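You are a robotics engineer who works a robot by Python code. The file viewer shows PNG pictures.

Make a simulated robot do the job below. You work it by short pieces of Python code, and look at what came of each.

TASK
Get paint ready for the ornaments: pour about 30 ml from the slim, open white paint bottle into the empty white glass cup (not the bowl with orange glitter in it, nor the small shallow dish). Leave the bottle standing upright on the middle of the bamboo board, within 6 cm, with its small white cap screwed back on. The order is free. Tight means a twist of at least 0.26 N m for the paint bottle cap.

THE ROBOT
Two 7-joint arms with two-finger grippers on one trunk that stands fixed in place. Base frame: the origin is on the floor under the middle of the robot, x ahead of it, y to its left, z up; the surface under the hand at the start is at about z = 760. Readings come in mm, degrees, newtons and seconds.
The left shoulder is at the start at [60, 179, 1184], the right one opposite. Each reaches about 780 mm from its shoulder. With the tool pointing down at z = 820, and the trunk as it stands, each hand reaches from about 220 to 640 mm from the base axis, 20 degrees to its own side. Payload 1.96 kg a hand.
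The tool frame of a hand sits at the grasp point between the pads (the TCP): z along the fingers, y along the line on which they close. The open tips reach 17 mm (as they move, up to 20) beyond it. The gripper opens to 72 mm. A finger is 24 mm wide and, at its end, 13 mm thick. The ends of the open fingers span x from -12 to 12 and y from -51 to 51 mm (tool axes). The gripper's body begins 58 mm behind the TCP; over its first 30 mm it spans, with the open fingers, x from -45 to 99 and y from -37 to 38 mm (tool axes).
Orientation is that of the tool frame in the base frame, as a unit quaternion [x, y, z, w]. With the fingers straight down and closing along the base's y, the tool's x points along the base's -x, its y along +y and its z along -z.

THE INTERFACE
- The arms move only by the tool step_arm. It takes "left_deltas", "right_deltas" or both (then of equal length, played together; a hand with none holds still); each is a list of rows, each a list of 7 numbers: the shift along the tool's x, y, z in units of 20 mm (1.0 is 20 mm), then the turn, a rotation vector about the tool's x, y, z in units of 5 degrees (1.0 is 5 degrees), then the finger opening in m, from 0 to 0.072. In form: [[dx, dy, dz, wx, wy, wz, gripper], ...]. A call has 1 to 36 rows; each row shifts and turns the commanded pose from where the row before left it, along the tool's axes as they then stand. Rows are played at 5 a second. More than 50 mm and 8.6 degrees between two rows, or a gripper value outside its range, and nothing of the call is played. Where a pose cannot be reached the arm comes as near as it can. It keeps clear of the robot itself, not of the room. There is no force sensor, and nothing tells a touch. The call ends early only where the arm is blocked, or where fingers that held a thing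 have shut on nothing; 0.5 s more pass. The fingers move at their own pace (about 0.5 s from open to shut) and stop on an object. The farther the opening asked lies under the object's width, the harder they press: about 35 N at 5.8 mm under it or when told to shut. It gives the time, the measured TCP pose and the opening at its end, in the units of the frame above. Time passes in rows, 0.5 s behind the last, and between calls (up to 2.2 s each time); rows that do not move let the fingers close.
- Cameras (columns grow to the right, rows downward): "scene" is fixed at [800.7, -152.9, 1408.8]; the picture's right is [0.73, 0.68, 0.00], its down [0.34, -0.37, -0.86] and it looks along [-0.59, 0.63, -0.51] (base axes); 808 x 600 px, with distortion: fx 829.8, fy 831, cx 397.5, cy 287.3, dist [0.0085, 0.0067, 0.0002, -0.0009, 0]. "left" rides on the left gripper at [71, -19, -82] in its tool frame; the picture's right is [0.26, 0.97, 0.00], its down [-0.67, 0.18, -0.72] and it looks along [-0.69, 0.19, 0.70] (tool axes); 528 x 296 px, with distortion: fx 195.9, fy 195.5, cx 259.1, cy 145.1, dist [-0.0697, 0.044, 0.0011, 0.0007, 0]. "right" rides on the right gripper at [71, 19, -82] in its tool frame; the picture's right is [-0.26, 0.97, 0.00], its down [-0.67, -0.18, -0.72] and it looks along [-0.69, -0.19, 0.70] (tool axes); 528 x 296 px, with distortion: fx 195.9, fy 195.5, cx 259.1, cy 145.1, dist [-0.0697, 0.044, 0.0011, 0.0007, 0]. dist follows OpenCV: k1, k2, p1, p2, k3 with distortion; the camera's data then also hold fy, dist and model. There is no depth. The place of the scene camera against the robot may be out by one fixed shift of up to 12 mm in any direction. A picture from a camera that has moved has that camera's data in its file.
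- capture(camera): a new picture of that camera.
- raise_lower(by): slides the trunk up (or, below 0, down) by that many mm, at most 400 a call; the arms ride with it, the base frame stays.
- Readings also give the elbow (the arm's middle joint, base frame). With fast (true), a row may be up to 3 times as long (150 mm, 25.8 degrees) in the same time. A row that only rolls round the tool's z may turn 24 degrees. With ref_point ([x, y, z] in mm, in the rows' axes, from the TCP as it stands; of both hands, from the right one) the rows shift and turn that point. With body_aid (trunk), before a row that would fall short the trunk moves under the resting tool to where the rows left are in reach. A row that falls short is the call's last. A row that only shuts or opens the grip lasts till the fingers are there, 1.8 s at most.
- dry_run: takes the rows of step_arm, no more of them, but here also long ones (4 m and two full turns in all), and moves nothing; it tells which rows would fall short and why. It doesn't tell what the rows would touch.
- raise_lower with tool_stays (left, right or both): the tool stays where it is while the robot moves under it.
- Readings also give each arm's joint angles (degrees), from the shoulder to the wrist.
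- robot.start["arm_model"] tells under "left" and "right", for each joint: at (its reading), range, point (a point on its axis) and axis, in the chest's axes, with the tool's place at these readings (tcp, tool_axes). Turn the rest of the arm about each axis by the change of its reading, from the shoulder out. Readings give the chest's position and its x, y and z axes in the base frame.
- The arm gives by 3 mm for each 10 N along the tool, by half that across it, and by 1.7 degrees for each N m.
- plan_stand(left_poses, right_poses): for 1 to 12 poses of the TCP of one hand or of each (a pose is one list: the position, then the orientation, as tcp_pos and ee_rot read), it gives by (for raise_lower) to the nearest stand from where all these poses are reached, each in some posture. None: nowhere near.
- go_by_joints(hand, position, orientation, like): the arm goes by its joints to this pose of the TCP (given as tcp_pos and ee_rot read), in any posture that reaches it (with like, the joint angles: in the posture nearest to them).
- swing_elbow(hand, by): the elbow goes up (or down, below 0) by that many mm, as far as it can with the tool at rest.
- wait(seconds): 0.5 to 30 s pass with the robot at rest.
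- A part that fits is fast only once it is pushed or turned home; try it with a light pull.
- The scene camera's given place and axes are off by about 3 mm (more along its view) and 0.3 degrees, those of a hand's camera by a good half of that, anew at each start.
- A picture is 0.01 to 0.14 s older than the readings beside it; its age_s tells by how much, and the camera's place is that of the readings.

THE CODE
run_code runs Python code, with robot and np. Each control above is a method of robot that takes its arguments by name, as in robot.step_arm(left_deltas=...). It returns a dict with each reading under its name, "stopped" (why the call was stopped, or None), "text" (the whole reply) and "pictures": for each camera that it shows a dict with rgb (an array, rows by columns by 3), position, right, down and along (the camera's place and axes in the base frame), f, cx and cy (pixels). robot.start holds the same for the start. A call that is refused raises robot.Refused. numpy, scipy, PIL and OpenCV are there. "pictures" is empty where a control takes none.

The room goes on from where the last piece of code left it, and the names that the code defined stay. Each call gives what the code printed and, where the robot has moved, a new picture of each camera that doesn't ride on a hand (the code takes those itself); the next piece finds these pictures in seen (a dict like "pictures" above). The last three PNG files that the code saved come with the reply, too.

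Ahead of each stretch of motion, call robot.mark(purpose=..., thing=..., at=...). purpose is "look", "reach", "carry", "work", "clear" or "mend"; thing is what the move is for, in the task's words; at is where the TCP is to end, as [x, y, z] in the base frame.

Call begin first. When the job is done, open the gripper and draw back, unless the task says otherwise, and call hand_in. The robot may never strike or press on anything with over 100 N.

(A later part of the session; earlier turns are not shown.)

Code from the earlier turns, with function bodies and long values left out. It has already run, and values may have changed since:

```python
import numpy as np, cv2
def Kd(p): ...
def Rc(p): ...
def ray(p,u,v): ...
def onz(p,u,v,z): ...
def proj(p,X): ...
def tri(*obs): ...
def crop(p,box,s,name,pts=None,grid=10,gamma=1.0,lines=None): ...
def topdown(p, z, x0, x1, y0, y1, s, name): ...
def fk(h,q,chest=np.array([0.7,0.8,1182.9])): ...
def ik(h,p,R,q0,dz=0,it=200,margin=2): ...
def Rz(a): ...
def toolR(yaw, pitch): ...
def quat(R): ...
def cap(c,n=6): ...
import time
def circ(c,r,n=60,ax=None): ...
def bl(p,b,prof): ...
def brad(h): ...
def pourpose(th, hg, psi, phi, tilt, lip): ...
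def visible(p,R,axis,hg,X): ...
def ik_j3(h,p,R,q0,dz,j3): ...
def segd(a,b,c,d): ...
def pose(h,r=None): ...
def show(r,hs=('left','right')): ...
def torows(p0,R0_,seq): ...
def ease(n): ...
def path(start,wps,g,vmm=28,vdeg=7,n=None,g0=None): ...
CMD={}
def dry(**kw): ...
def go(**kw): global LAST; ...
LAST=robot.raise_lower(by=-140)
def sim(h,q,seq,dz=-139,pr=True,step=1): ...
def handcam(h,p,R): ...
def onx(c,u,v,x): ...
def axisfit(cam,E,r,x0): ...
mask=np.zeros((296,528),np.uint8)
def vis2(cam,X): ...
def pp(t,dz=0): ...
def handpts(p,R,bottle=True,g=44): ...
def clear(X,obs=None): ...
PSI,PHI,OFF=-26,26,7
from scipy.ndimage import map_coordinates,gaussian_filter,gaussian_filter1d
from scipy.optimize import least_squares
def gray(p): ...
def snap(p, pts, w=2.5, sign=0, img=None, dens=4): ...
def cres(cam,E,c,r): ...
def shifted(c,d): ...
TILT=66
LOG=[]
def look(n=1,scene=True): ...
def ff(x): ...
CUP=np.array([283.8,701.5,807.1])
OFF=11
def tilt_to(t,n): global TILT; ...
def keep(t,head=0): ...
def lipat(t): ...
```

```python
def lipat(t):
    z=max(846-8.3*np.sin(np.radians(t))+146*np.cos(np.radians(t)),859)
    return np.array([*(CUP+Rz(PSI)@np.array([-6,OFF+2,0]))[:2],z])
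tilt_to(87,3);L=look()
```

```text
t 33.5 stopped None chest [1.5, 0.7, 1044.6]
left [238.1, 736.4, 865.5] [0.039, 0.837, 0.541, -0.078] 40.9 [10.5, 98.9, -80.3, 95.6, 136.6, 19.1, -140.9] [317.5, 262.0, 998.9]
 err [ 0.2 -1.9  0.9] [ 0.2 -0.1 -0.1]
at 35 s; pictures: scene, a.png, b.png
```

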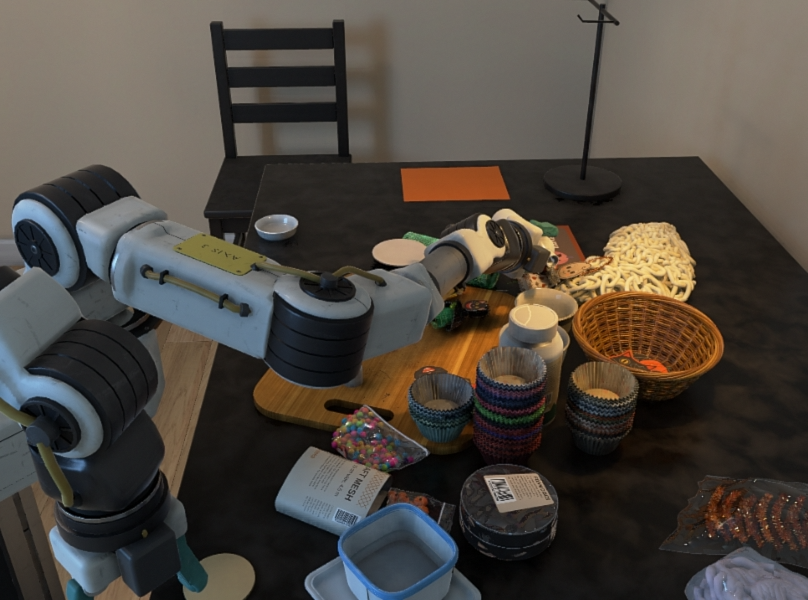

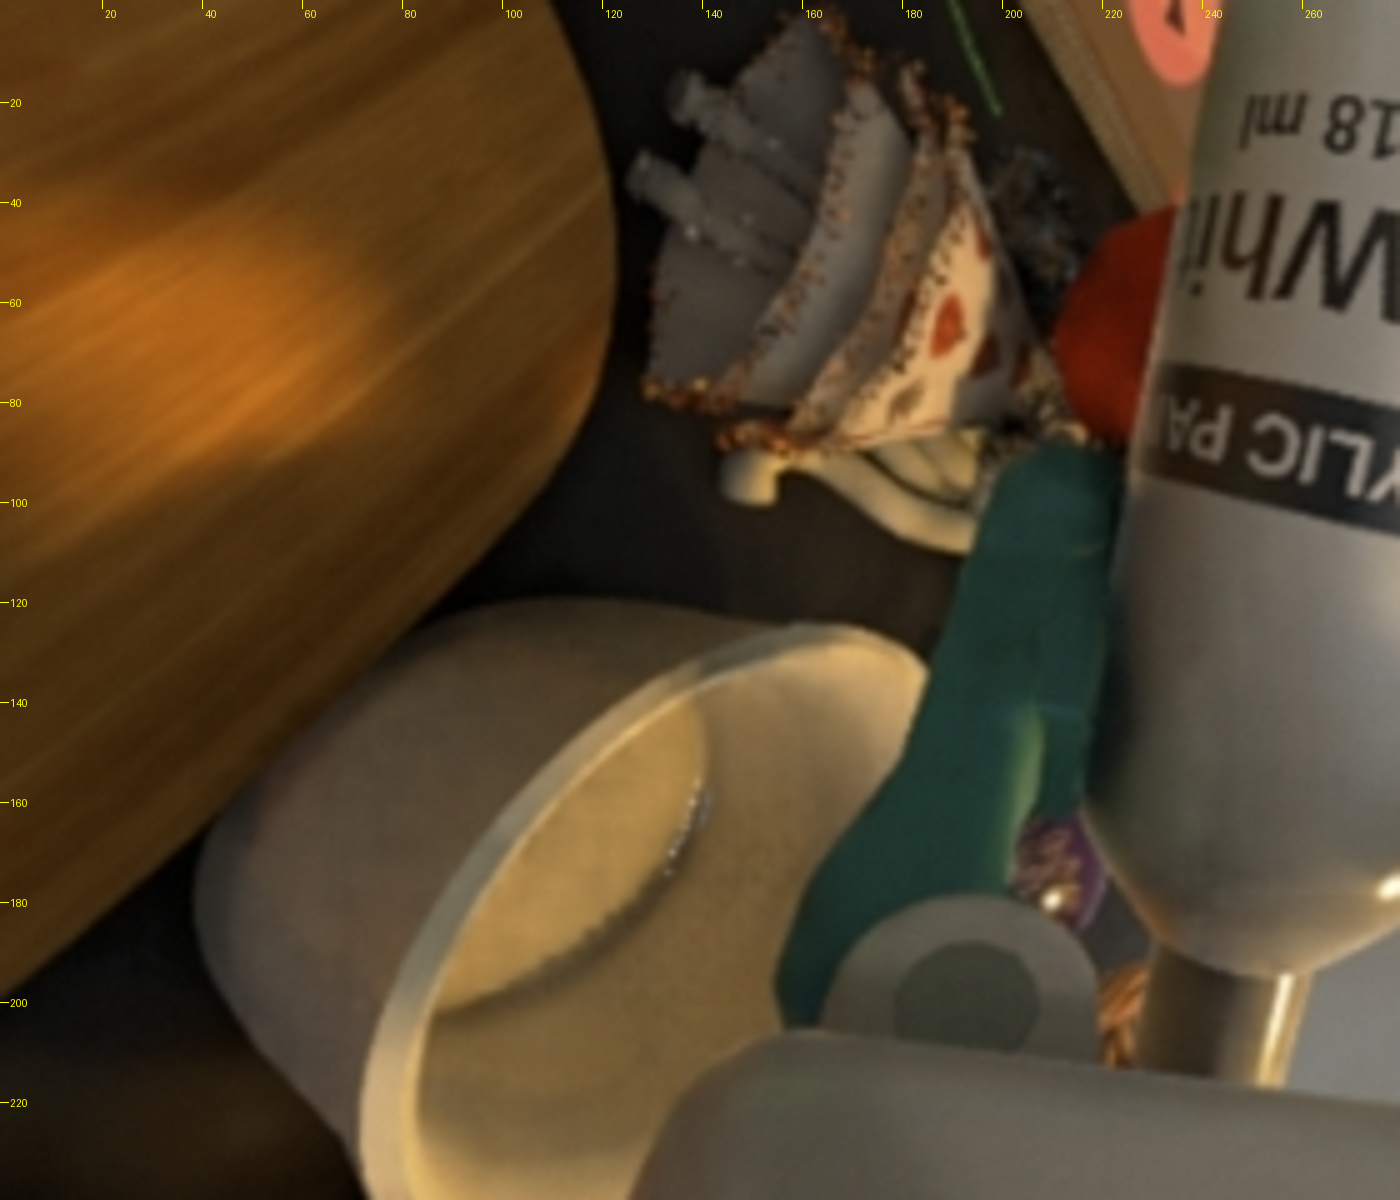

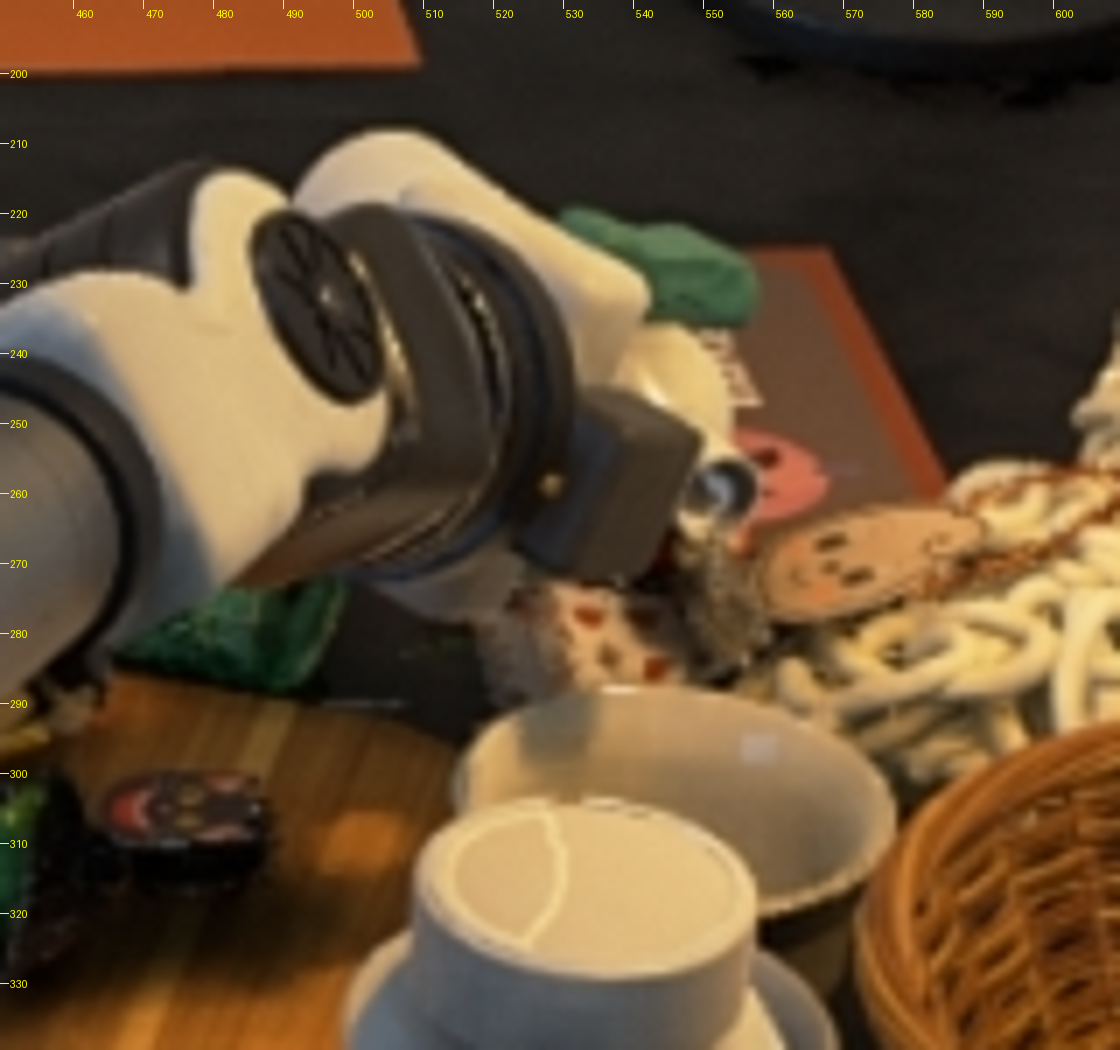

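```python
L=look();crop(L['S'],(525,240,585,320),14,'c.png')
```

```text
at 39 s; pictures: a.png, b.png, c.png
```

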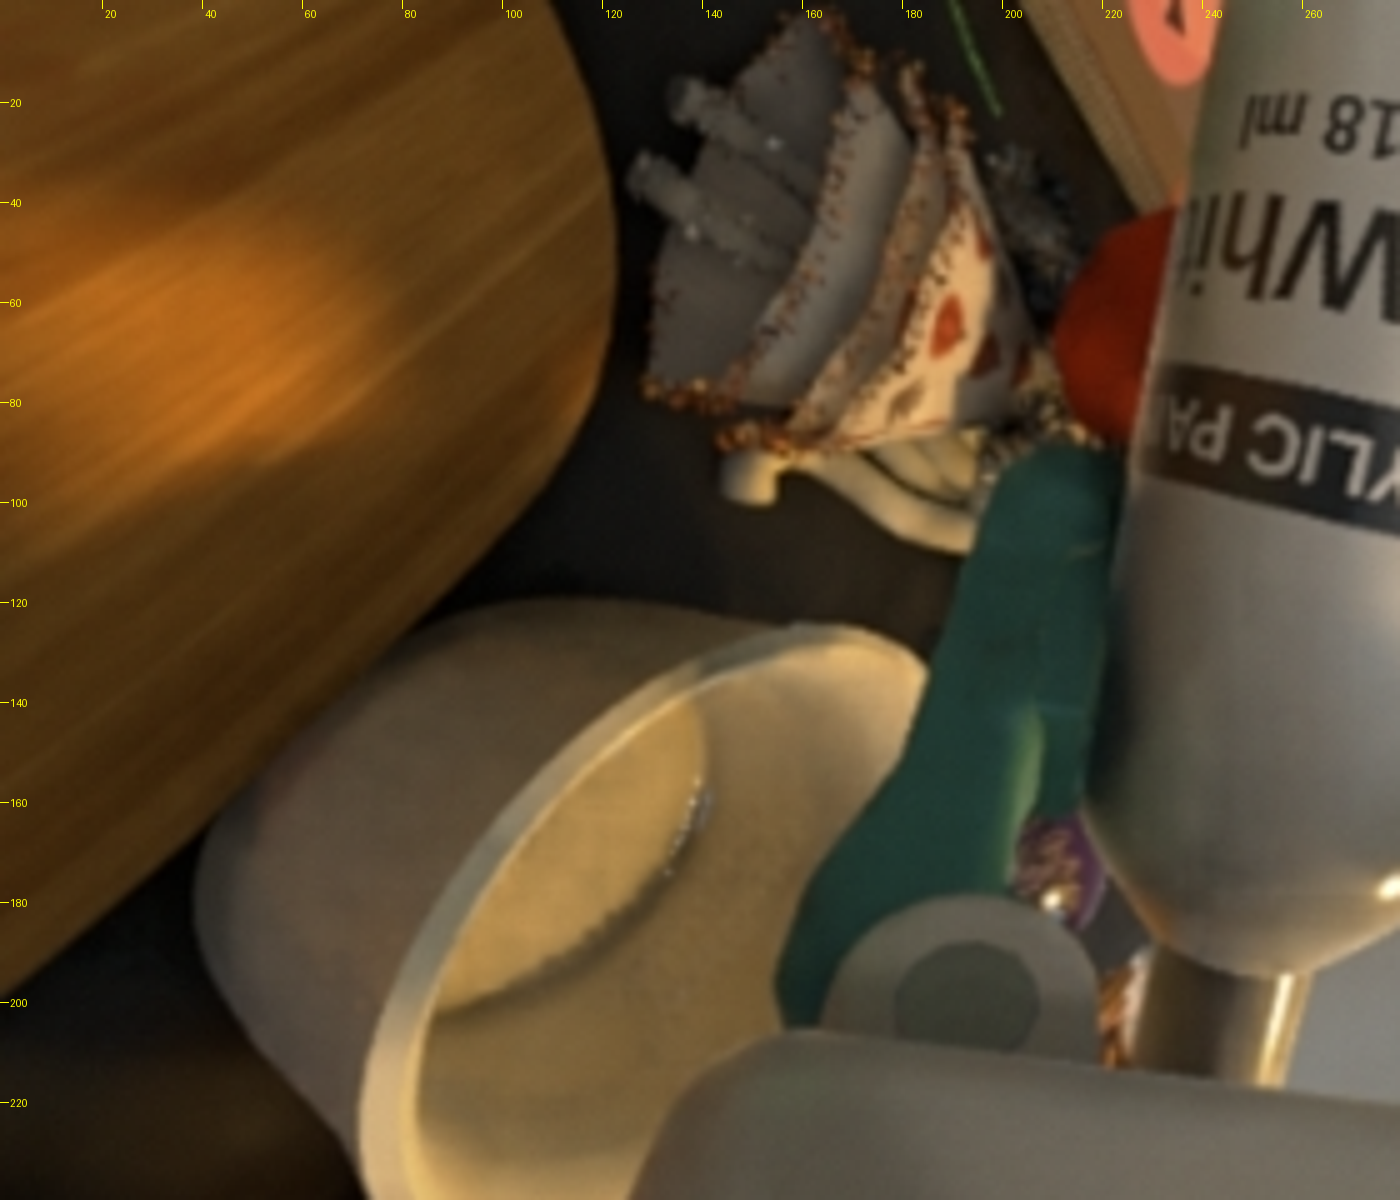

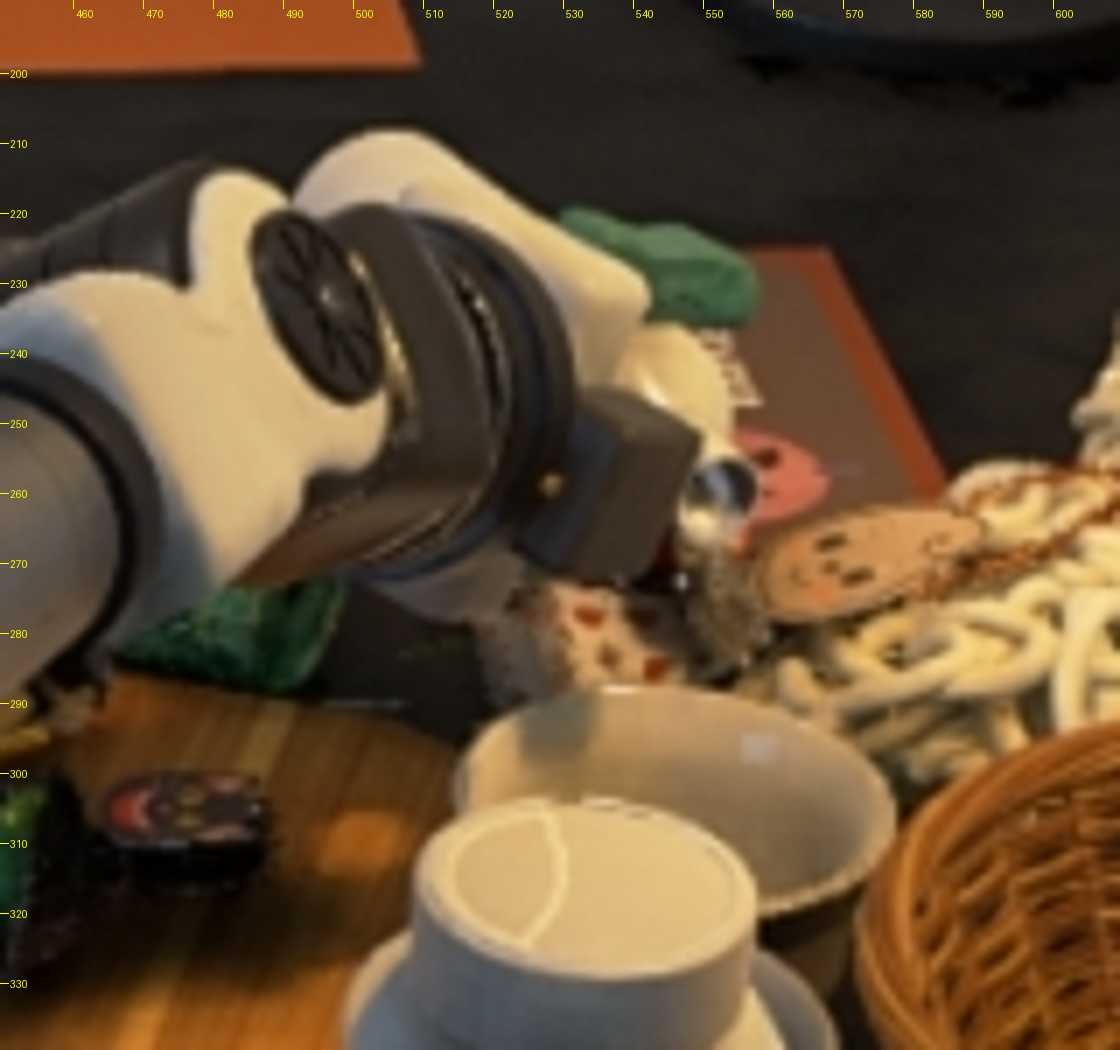

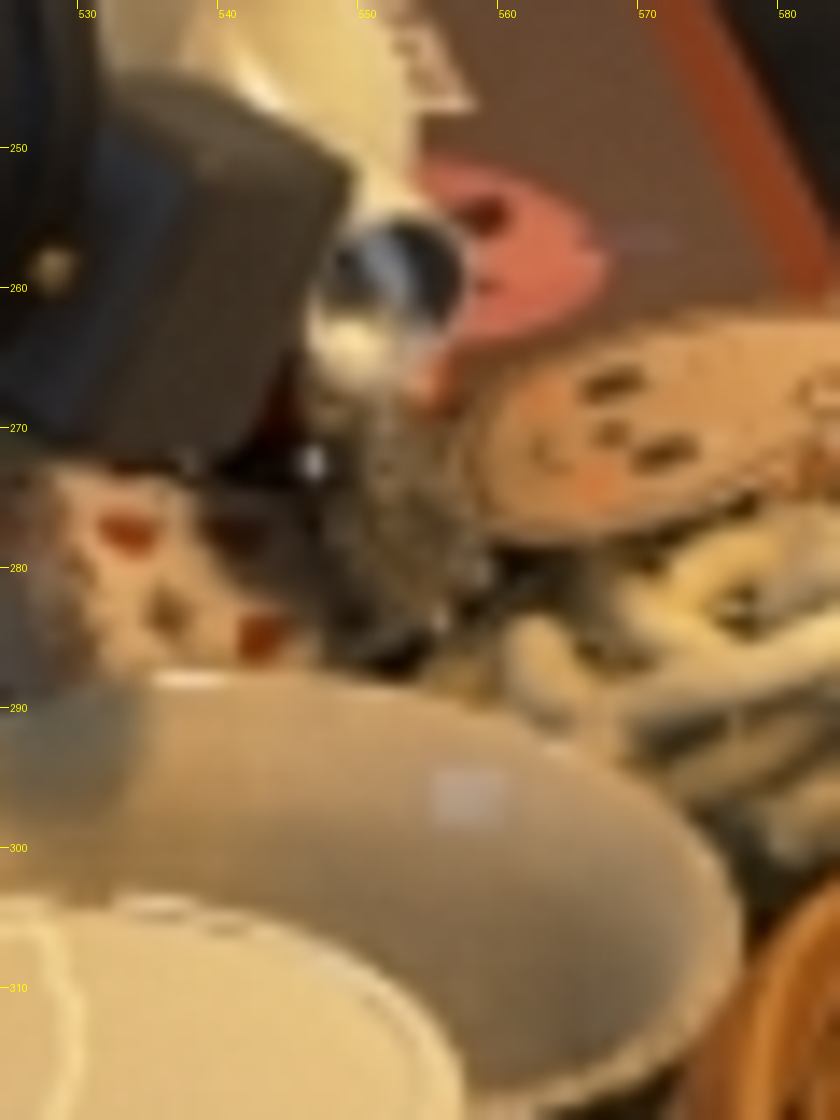

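```python
def lipat(t):
    z=max(846-8.3*np.sin(np.radians(t))+146*np.cos(np.radians(t)),858)
    return np.array([*(CUP+Rz(PSI)@np.array([7,9,0]))[:2],z])
tilt_to(90,3);L=look();crop(L['S'],(525,240,585,320),14,'c.png')
print(clear(handpts(*CMD['left'])))
```

```text
t 42.4 stopped None chest [1.6, 0.7, 1044.6]
left [247.6, 729.6, 867.4] [0.051, 0.828, 0.55, -0.097] 40.9 [7.9, 98.7, -79.5, 96.3, 134.3, 15.6, -140.3] [319.9, 249.8, 999.2]
 err [-0.6  0.7  1.1] [ 0.2 -0.1 -0.2]
[('cup', 19), ('skirt', 21), ('orange', 23)]
at 44 s; pictures: scene, a.png, b.png, c.png
```

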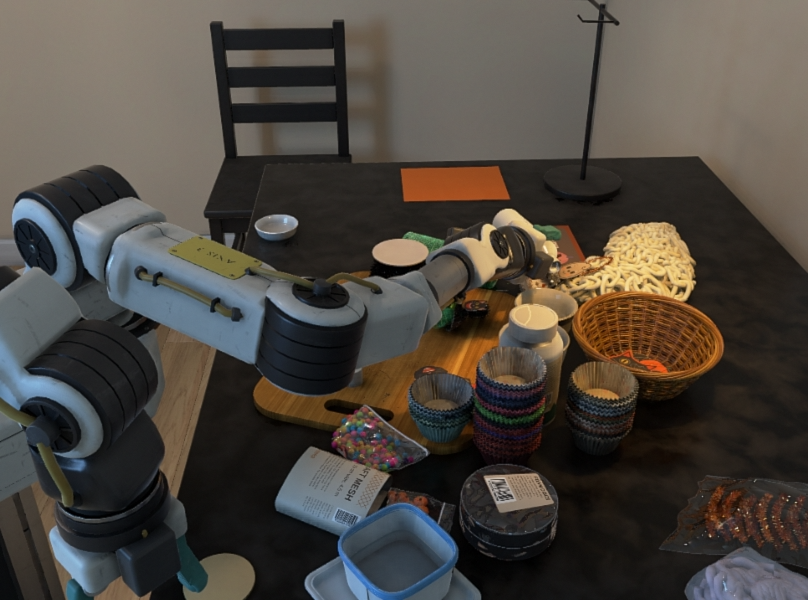

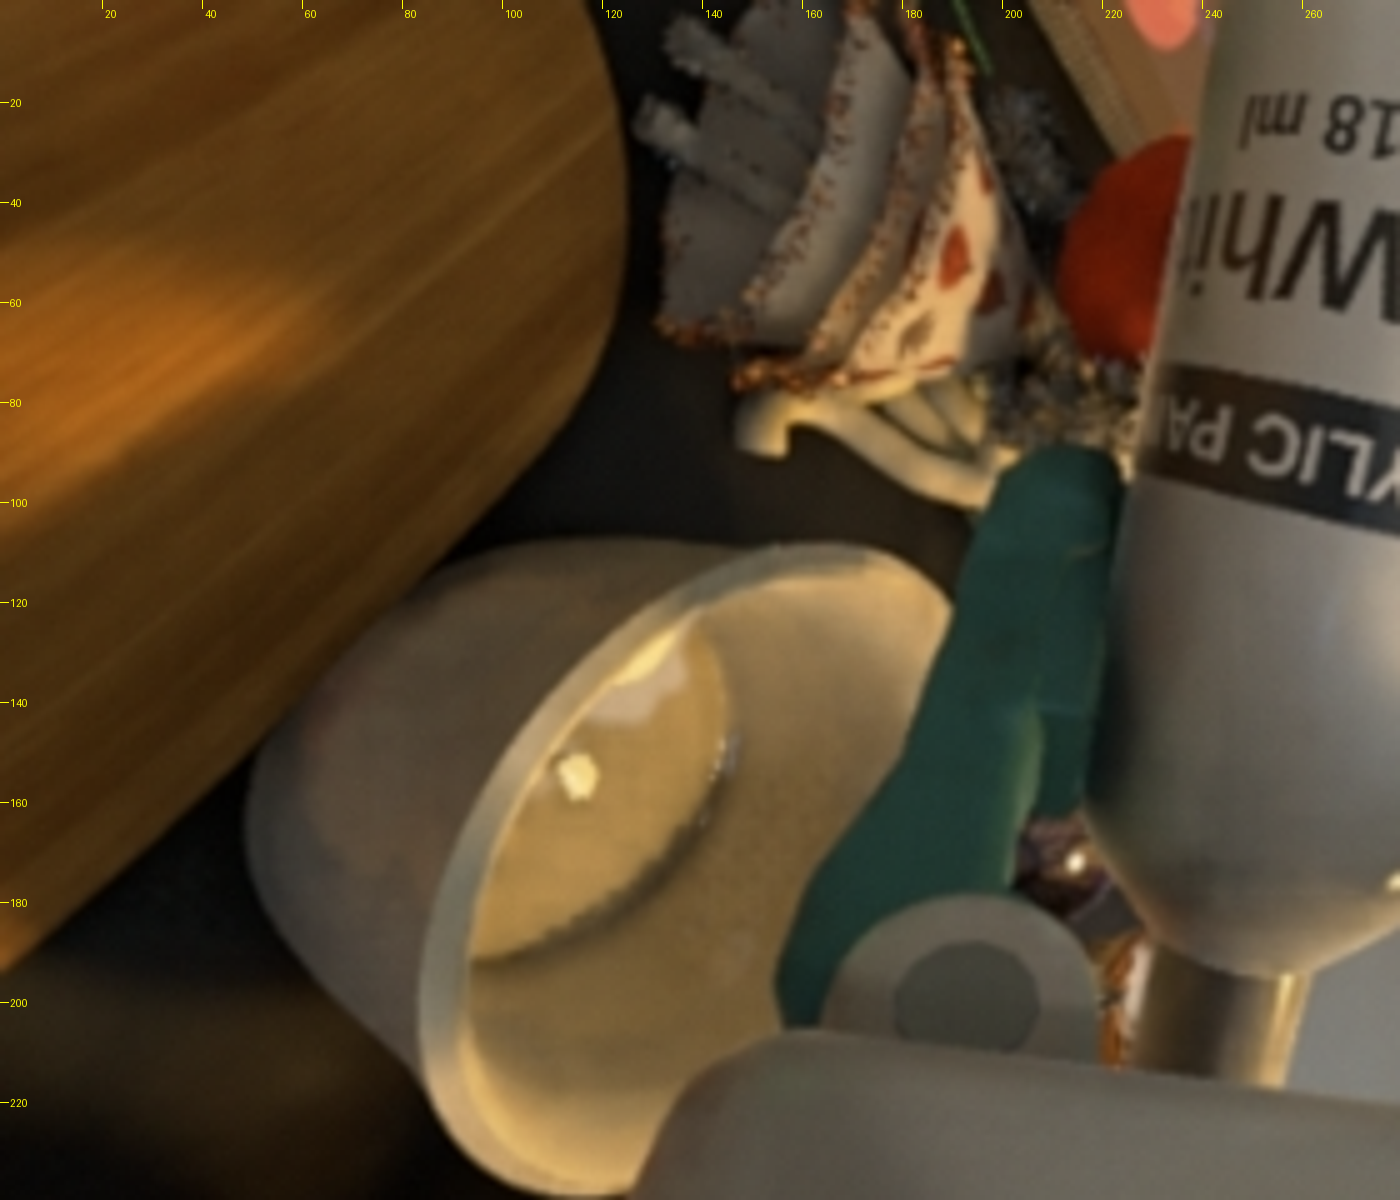

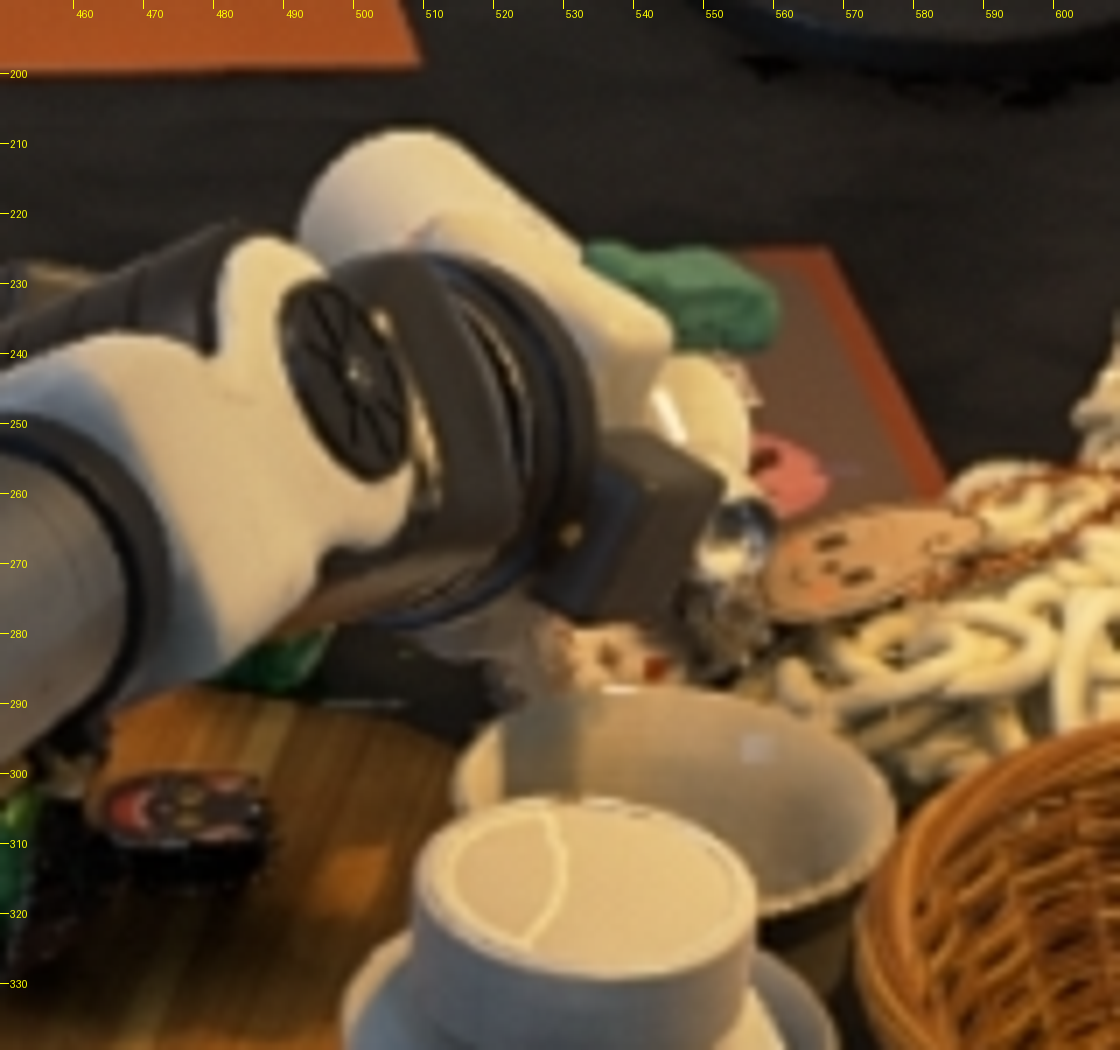

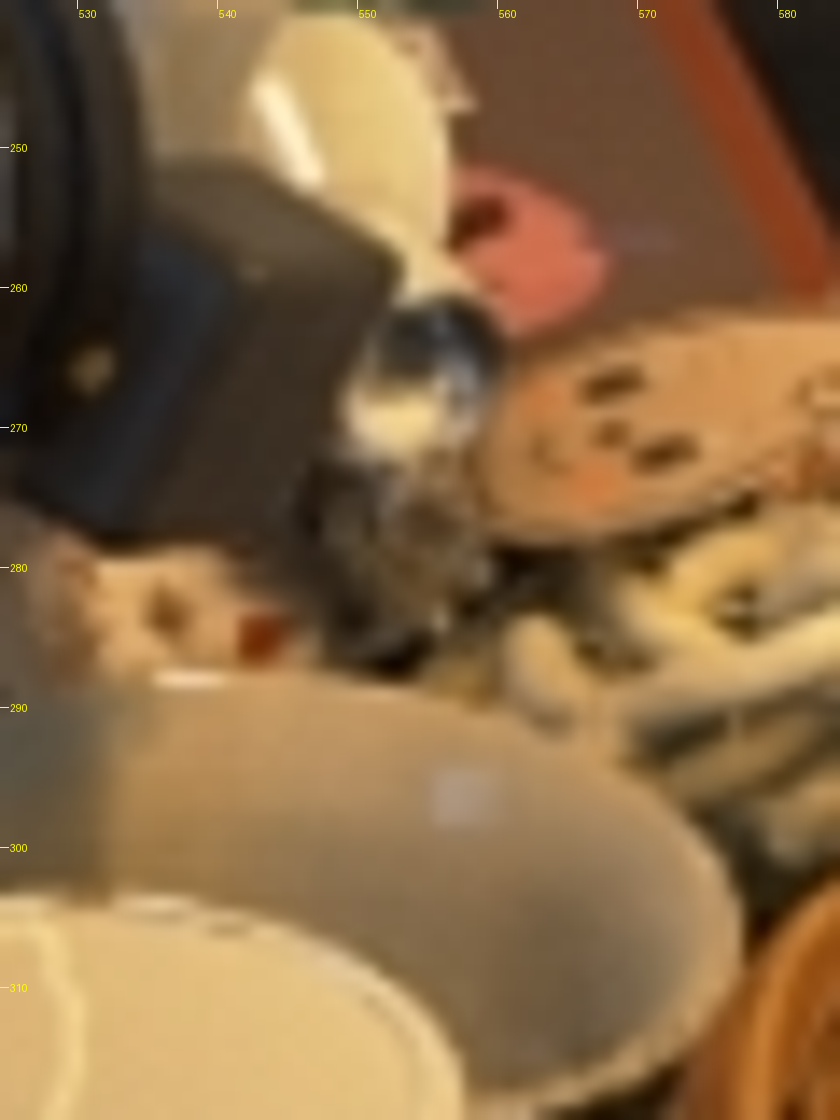

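```python
LIPZ=858;ALONG=7;LAT=9
def lipat(t): return np.array([*(CUP+Rz(PSI)@np.array([ALONG,LAT,0]))[:2],max(846-8.3*np.sin(np.radians(t))+146*np.cos(np.radians(t)),LIPZ)])
def tilt_to(t,n):
    global TILT
    go(left=path(CMD['left'],[pp(t)],34,n=n));TILT=t
PSI=-30;ALONG=5;LIPZ=856
tilt_to(95,3);L=look();crop(L['S'],(525,240,585,320),14,'c.png')
print(clear(handpts(*CMD['left'])),clear(handpts(*pp(105))))
```

```text
t 47.9 stopped None chest [1.6, 0.6, 1044.6]
left [250.4, 731.8, 870.6] [0.098, 0.81, 0.568, -0.11] 40.9 [6.7, 107.1, -84.5, 97.2, 140.7, 19.5, -143.0] [312.1, 245.7, 960.5]
 err [ 1.1 -0.   1.9] [ 0.3 -0.3 -0.1]
[('cup', 22), ('skirt', 23), ('orange', 25)] [('jarcap', 13), ('jar', 25), ('cup', 32)]
at 50 s; pictures: scene, a.png, b.png, c.png
```

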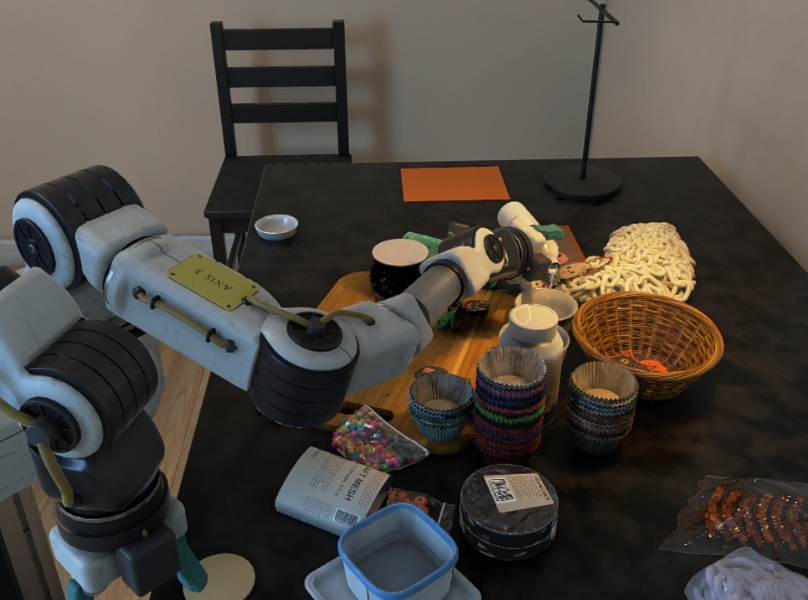

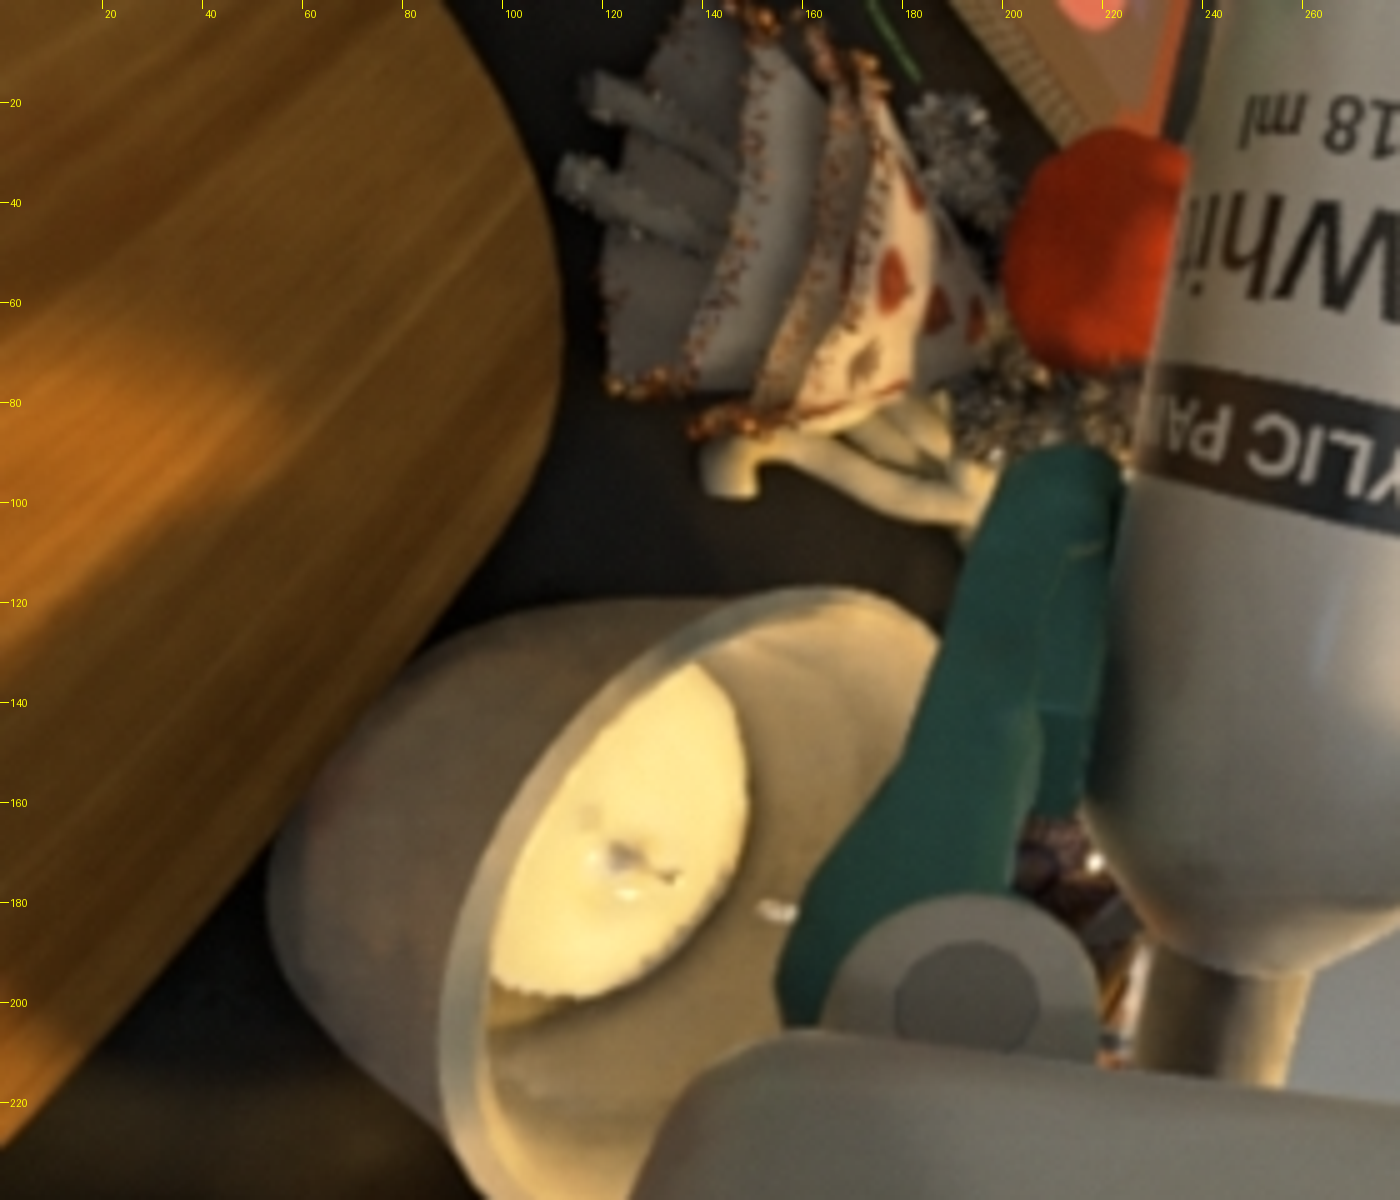

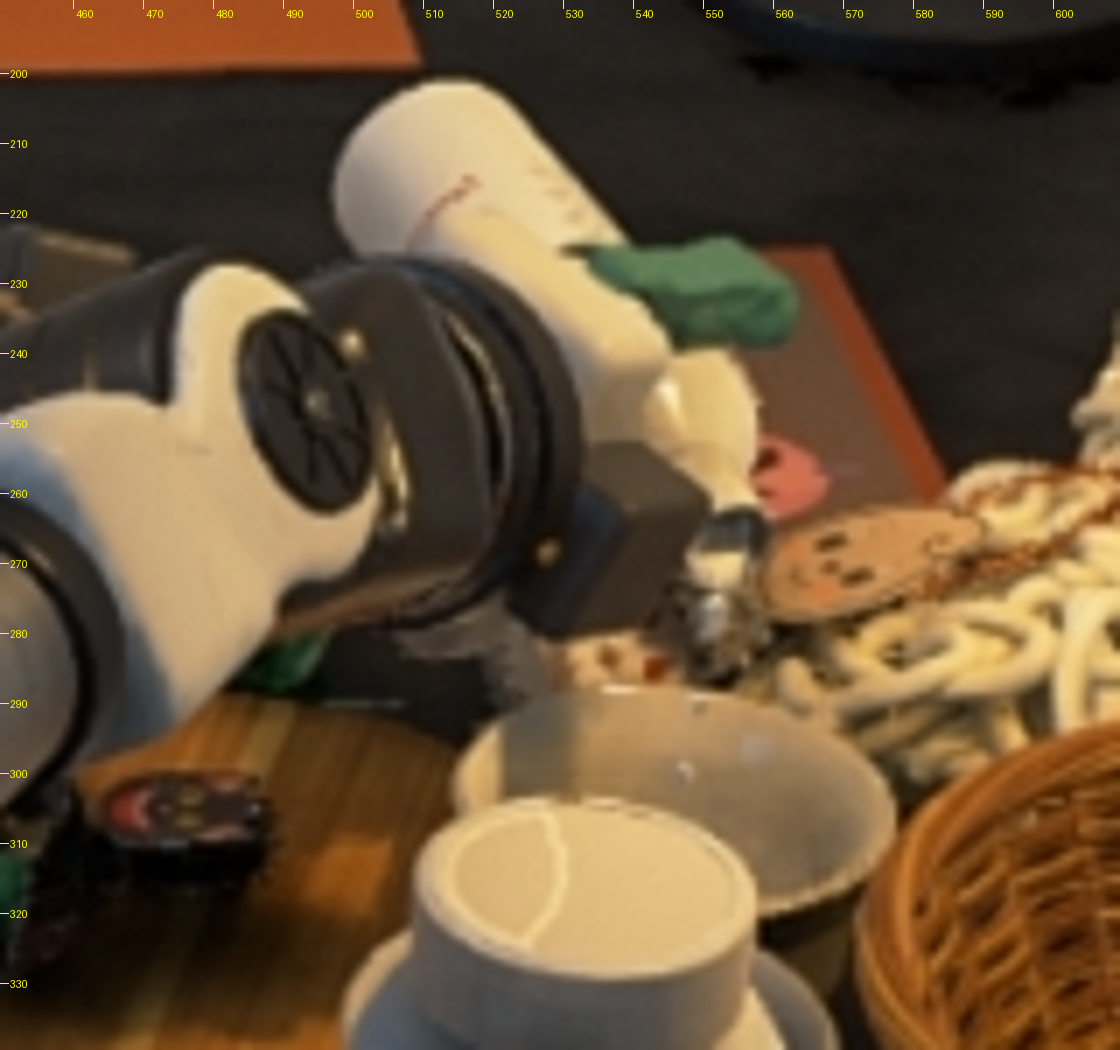

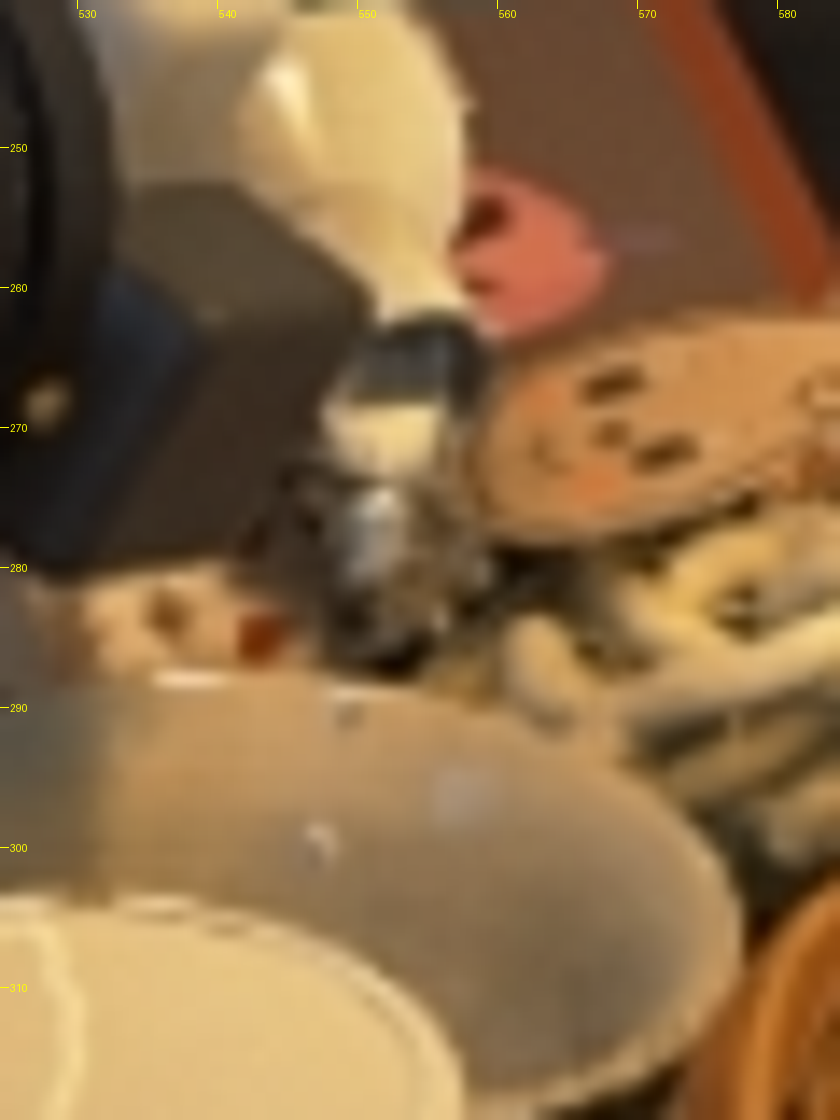

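```python
ZI=[763.5,765,768,772,776,784,800,807];RI=[27.5,30,31.4,32.4,33.3,34.6,37.5,39.2]
def vol(z):
    zz=np.linspace(ZI[0],z,50);return np.trapezoid(np.pi*np.interp(zz,ZI,RI)**2,zz)/1000
maskd=cv2.dilate(mask,np.ones((9,9),np.uint8))
def free(uv):
    ij=np.clip(np.round(uv).astype(int),0,[527,295]);return (maskd[ij[:,1],ij[:,0]]==0)&(uv[:,0]>4)&(uv[:,1]>4)&(uv[:,1]<291)
def edge(g,c,n,w,sign=0):
    k=np.arange(-w,w+.01,.1);v=map_coordinates(g,[c[1]+k*n[1],c[0]+k*n[0]],order=1,mode='nearest');dv=np.gradient(gaussian_filter1d(v,6))*10
    dv=abs(dv) if sign==0 else dv*sign;i=dv.argmax();return c+k[i]*n,dv[i]*(0<i<len(k)-1)
def regcam(L):
    cam=handcam('left',*L['cmd']);g=gray(L);d=np.array([.5,.2,0])
    for w in (3,2):
        EE=[]
        for r in (43.5,39.2):
            X=circ(CUP,r,91)[:-1];uv=proj(shifted(cam,d),X);t=np.roll(uv,-1,0)-np.roll(uv,1,0);t/=np.linalg.norm(t,axis=1)[:,None]
            ok=free(uv)
            if r<40: v=cam['position'][:2]-CUP[:2];ok&=(X[:,:2]-CUP[:2])@v/np.linalg.norm(v)>18
            E=[edge(g,c,np.array([-tt[1],tt[0]]),w) for c,tt in zip(uv[ok],t[ok])];EE.append(np.array([e for e,s in E if s>6]))
        s=least_squares(lambda x:np.r_[cres(shifted(cam,x),EE[0],CUP,43.5),cres(shifted(cam,x),EE[1],CUP,39.2),x*.3],d,loss='soft_l1',f_scale=.4,diff_step=None);d=s.x
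    return shifted(cam,d),d
def level(L,draw=None):
    cam,d=regcam(L);g=gray(L);zs=np.arange(763.5,795,.1);out=[];pts=[]
    v=CUP[:2]-cam['position'][:2];a0=np.arctan2(v[1],v[0])
    zs=np.r_[np.full(60,763.5),zs];rs=np.interp(zs,ZI,RI);rs[:60]-=np.arange(60,0,-1)*.15;zq=zs.copy();zq[:60]-=np.arange(60,0,-1)*.1
    for a in a0+np.radians(np.arange(-60,61,10)):
        X=np.c_[CUP[0]+rs*np.cos(a),CUP[1]+rs*np.sin(a),zs];uv=proj(cam,X);o=cam['position']
        W=X+(o-X)*((CUP[2]-X[:,2])/(o[2]-X[:,2]))[:,None];ok=free(uv)&(np.linalg.norm(W[:,:2]-CUP[:2],axis=1)<37.5)
        val=map_coordinates(g,[uv[:,1],uv[:,0]],order=1);dv=-np.gradient(gaussian_filter1d(val,5))*ok;i=dv.argmax()
        if ok[max(i-5,0):i+6].all():out.append(zq[i]);pts.append(uv[i])
    z=np.median(out);L['cam']=cam;L['edge']=np.array(pts)
    if draw:crop(L,(20,80,220,260),6,draw,pts=pts,lines=[proj(cam,circ(CUP,43.5)),proj(cam,circ(CUP,39.2)),proj(cam,circ([*CUP[:2],773.3],32.7))],grid=20)
    return z,vol(max(z,763.5)),np.array(out),d
t0=time.time()
for L in LOG: print(L['tilt'],*level(L))
print(time.time()-t0,vol(773.3))
level(LOG[-1],'a.png');level(LOG[-2],'b.png')
```

```text
66 763.8000000000001 0.7257864591513968 [763.8 763.5 763.2 763.  763.  762.8 763.1 764.7 763.9 764.  764.3 764.6 764.5] [ 0.2  0.1 -0.1]
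73 763.7 0.480948751289959 [764.  763.7 763.1 762.4 762.3 762.6 763.8 763.6 763.  763.7 764.2 764.3 764.2] [0.3 0.5 0.4]
77.5 763.8000000000001 0.7257864591513968 [763.6 763.5 762.5 762.9 763.2 762.6 764.7 764.  764.  764.3 764.3 764.4] [0.5 0.1 0.3]
81 763.5 0.0 [763.5 763.5 762.6 762.5 763.2 762.7 762.8 764.  763.9 764.2 764.2] [ 0.9 -0.7 -0.4]
84 763.8000000000001 0.7257864591513968 [763.9 763.4 763.8 762.  763.1 763.  763.3 762.7 764.  764.  764.4 764.4 764.5] [ 0.9 -0.8  0.2]
87 763.7 0.480948751289959 [763.7 763.4 762.3 762.9 763.1 763.2 763.4 764.1 764.1 764.2 764.4 764.4 764.4] [ 1.3 -1.  -0.1]
87 763.7 0.480948751289959 [763.7 763.3 762.4 763.  763.2 763.3 763.4 763.8 764.1 764.2 764.4 764.4 764.4] [ 1.3 -1.  -0.1]
90 763.7 0.480948751289959 [763.7 762.5 762.6 762.9 762.3 763.  763.6 763.7 764.2 764.4 764.4 764.4 764.4] [ 1.  -0.6  0.2]
95 765.0000000000003 3.897540430316661 [762.9 764.2 764.6 764.7 764.4 765.  765.  766.4 766.1 765.6 765.5 765.4 766.1] [ 0.9 -1.3  0.5]
1.3539576530456543 29.895400759341964
at 50 s; pictures: a.png, b.png
```

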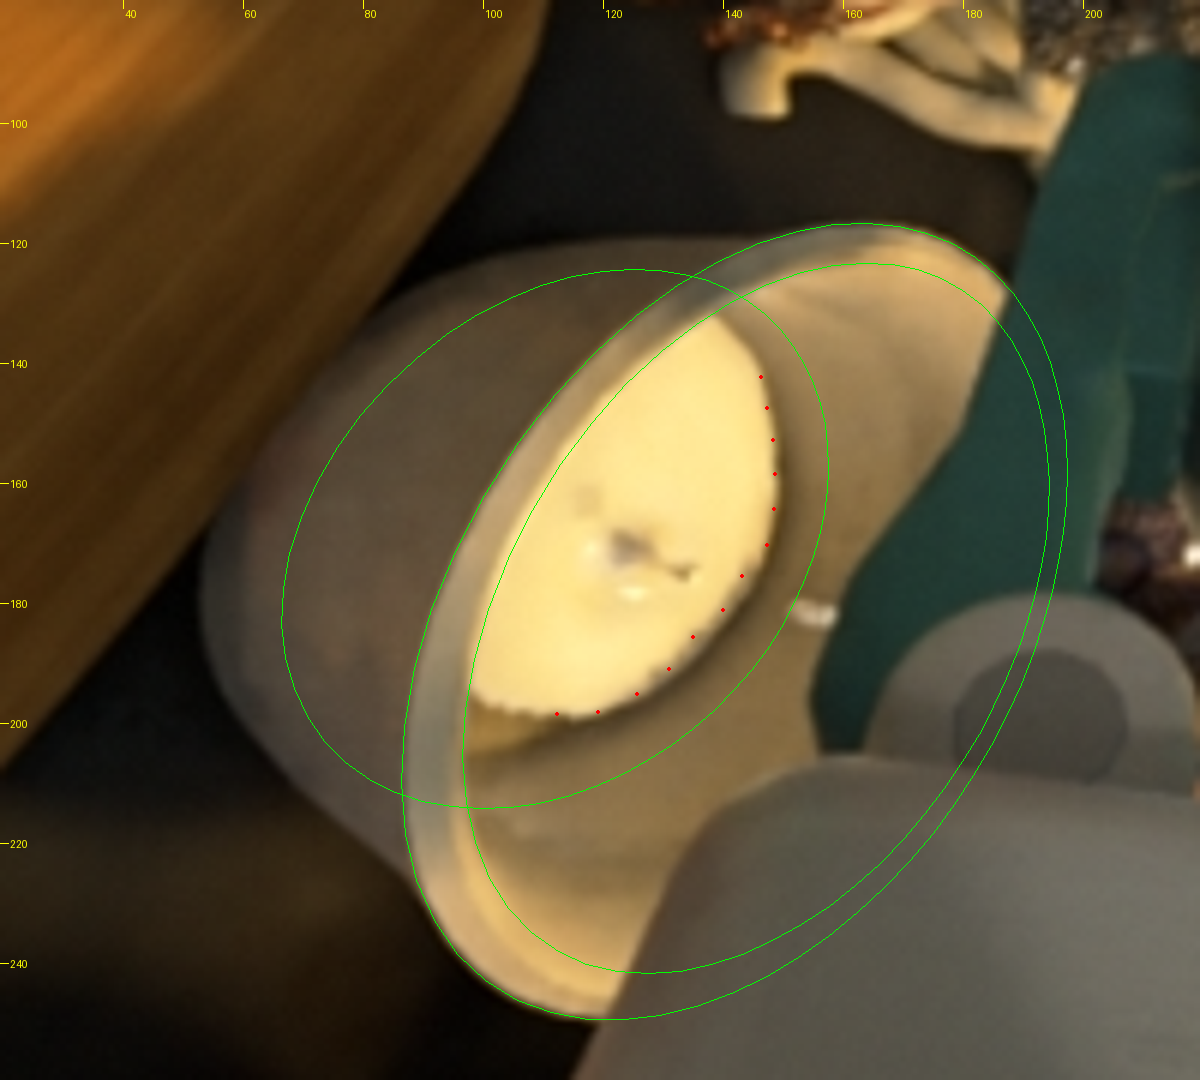

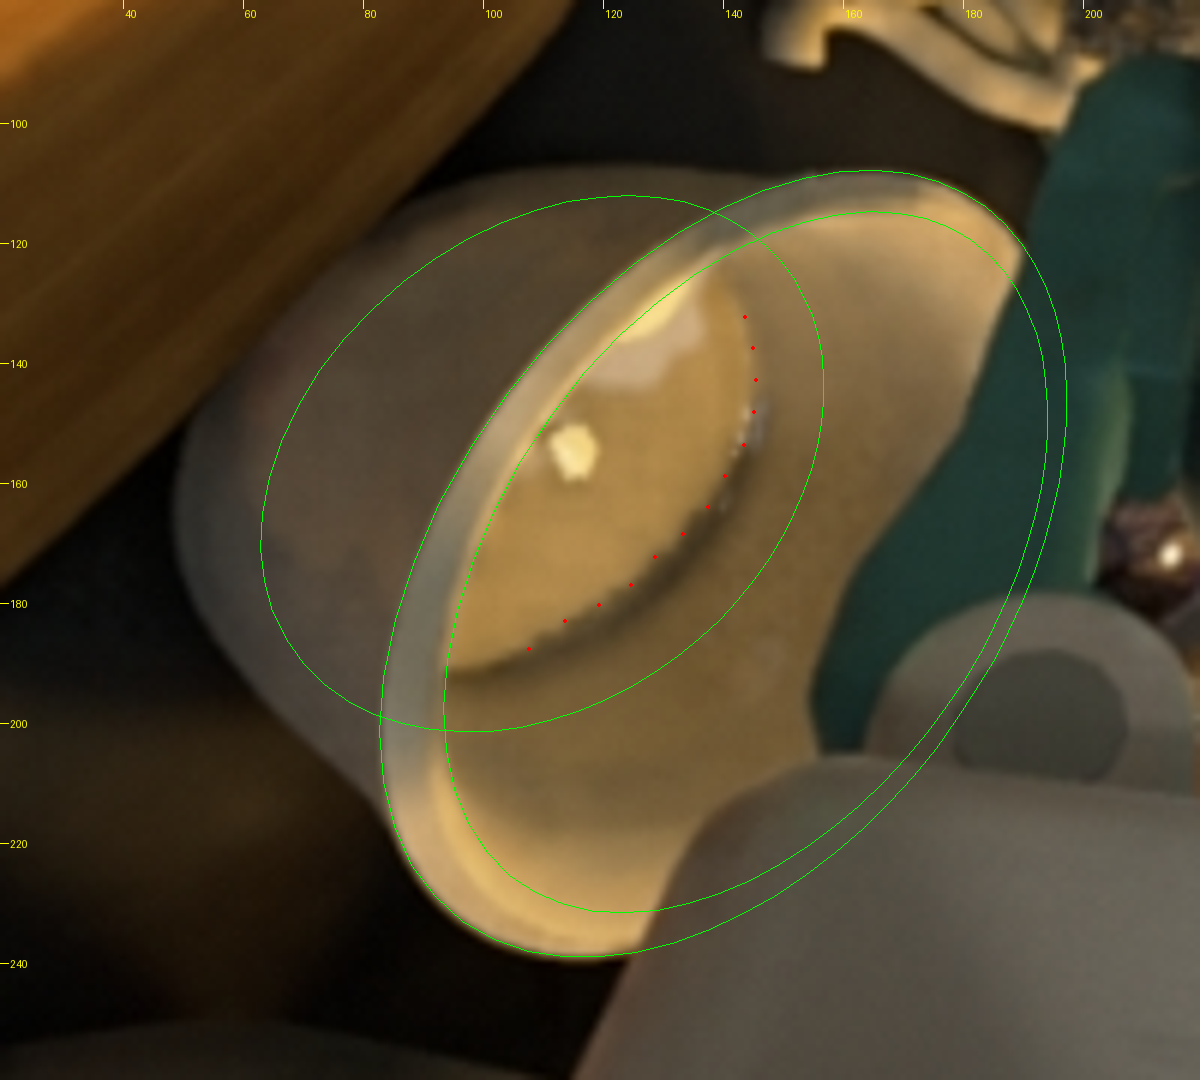

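```python
def back():
    global PSI,TILT
    a=pp(86);PSI=-26
    go(left=path(CMD['left'],[a,pp(78),pp(70)],34,n=6));TILT=70
HIST=[]
def watch(maxn,goal=28.5):
    global LAST
    for i in range(maxn):
        LAST=robot.wait(seconds=0.5)
        L=robot.capture(camera='left')['pictures']['left'];L['cmd']=CMD['left'];L['tilt']=TILT;L['t']=LAST['t'];LOG.append(L)
        z,V,o,d=level(L);HIST.append((L['t'],V));H=np.array(HIST[-4:])
        rate=max(0,np.polyfit(H[:,0],H[:,1],1)[0]) if len(H)>2 else 1.5
        print(L['t'],round(z,1),round(V,1),round(rate,2),o-760)
        if V+rate*1.5>=goal: back();return True
    return False
done=watch(16)
level(LOG[-1],'c.png')
if done:
    L=look();print(level(L,'a.png'))
```

```text
52.8 771.7 24.6 1.5 [10.6 10.7 11.7 11.6 11.4 11.3 12.  12.  12.1 12.1 12.1 11.7 11.6]
54.3 772.1 25.9 1.5 [12.1 10.9 10.1  9.5  9.7 10.4 12.  12.7 13.3 13.3 12.6 12.7 12.7]
55.8 773.4 30.2 1.88 [12.5 12.3 12.2 10.7 12.8 11.  13.6 13.7 13.6 13.5 13.4 13.4 13.4]
t 58.2 stopped None chest [2.4, 1.9, 1043.2]
left [247.1, 729.6, 879.5] [-0.03, 0.873, 0.486, 0.037] 40.9 [12.2, 89.3, -79.0, 98.7, 133.7, 29.9, -135.2] [317.0, 269.4, 1040.4]
 err [ 0.5 -0.1  1. ] [ 0.2 -0.2  0.1]
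(np.float64(771.9000000000019), np.float64(25.24034847002785), array([772.2, 771.6, 771.2, 771.3, 771.6, 771.5, 771.7, 771.9, 773.3, 774. , 774.1, 774. , 773.7]), array([ 0.3, -0.2, -0.1]))
at 59 s; pictures: scene, c.png, b.png, a.png
```

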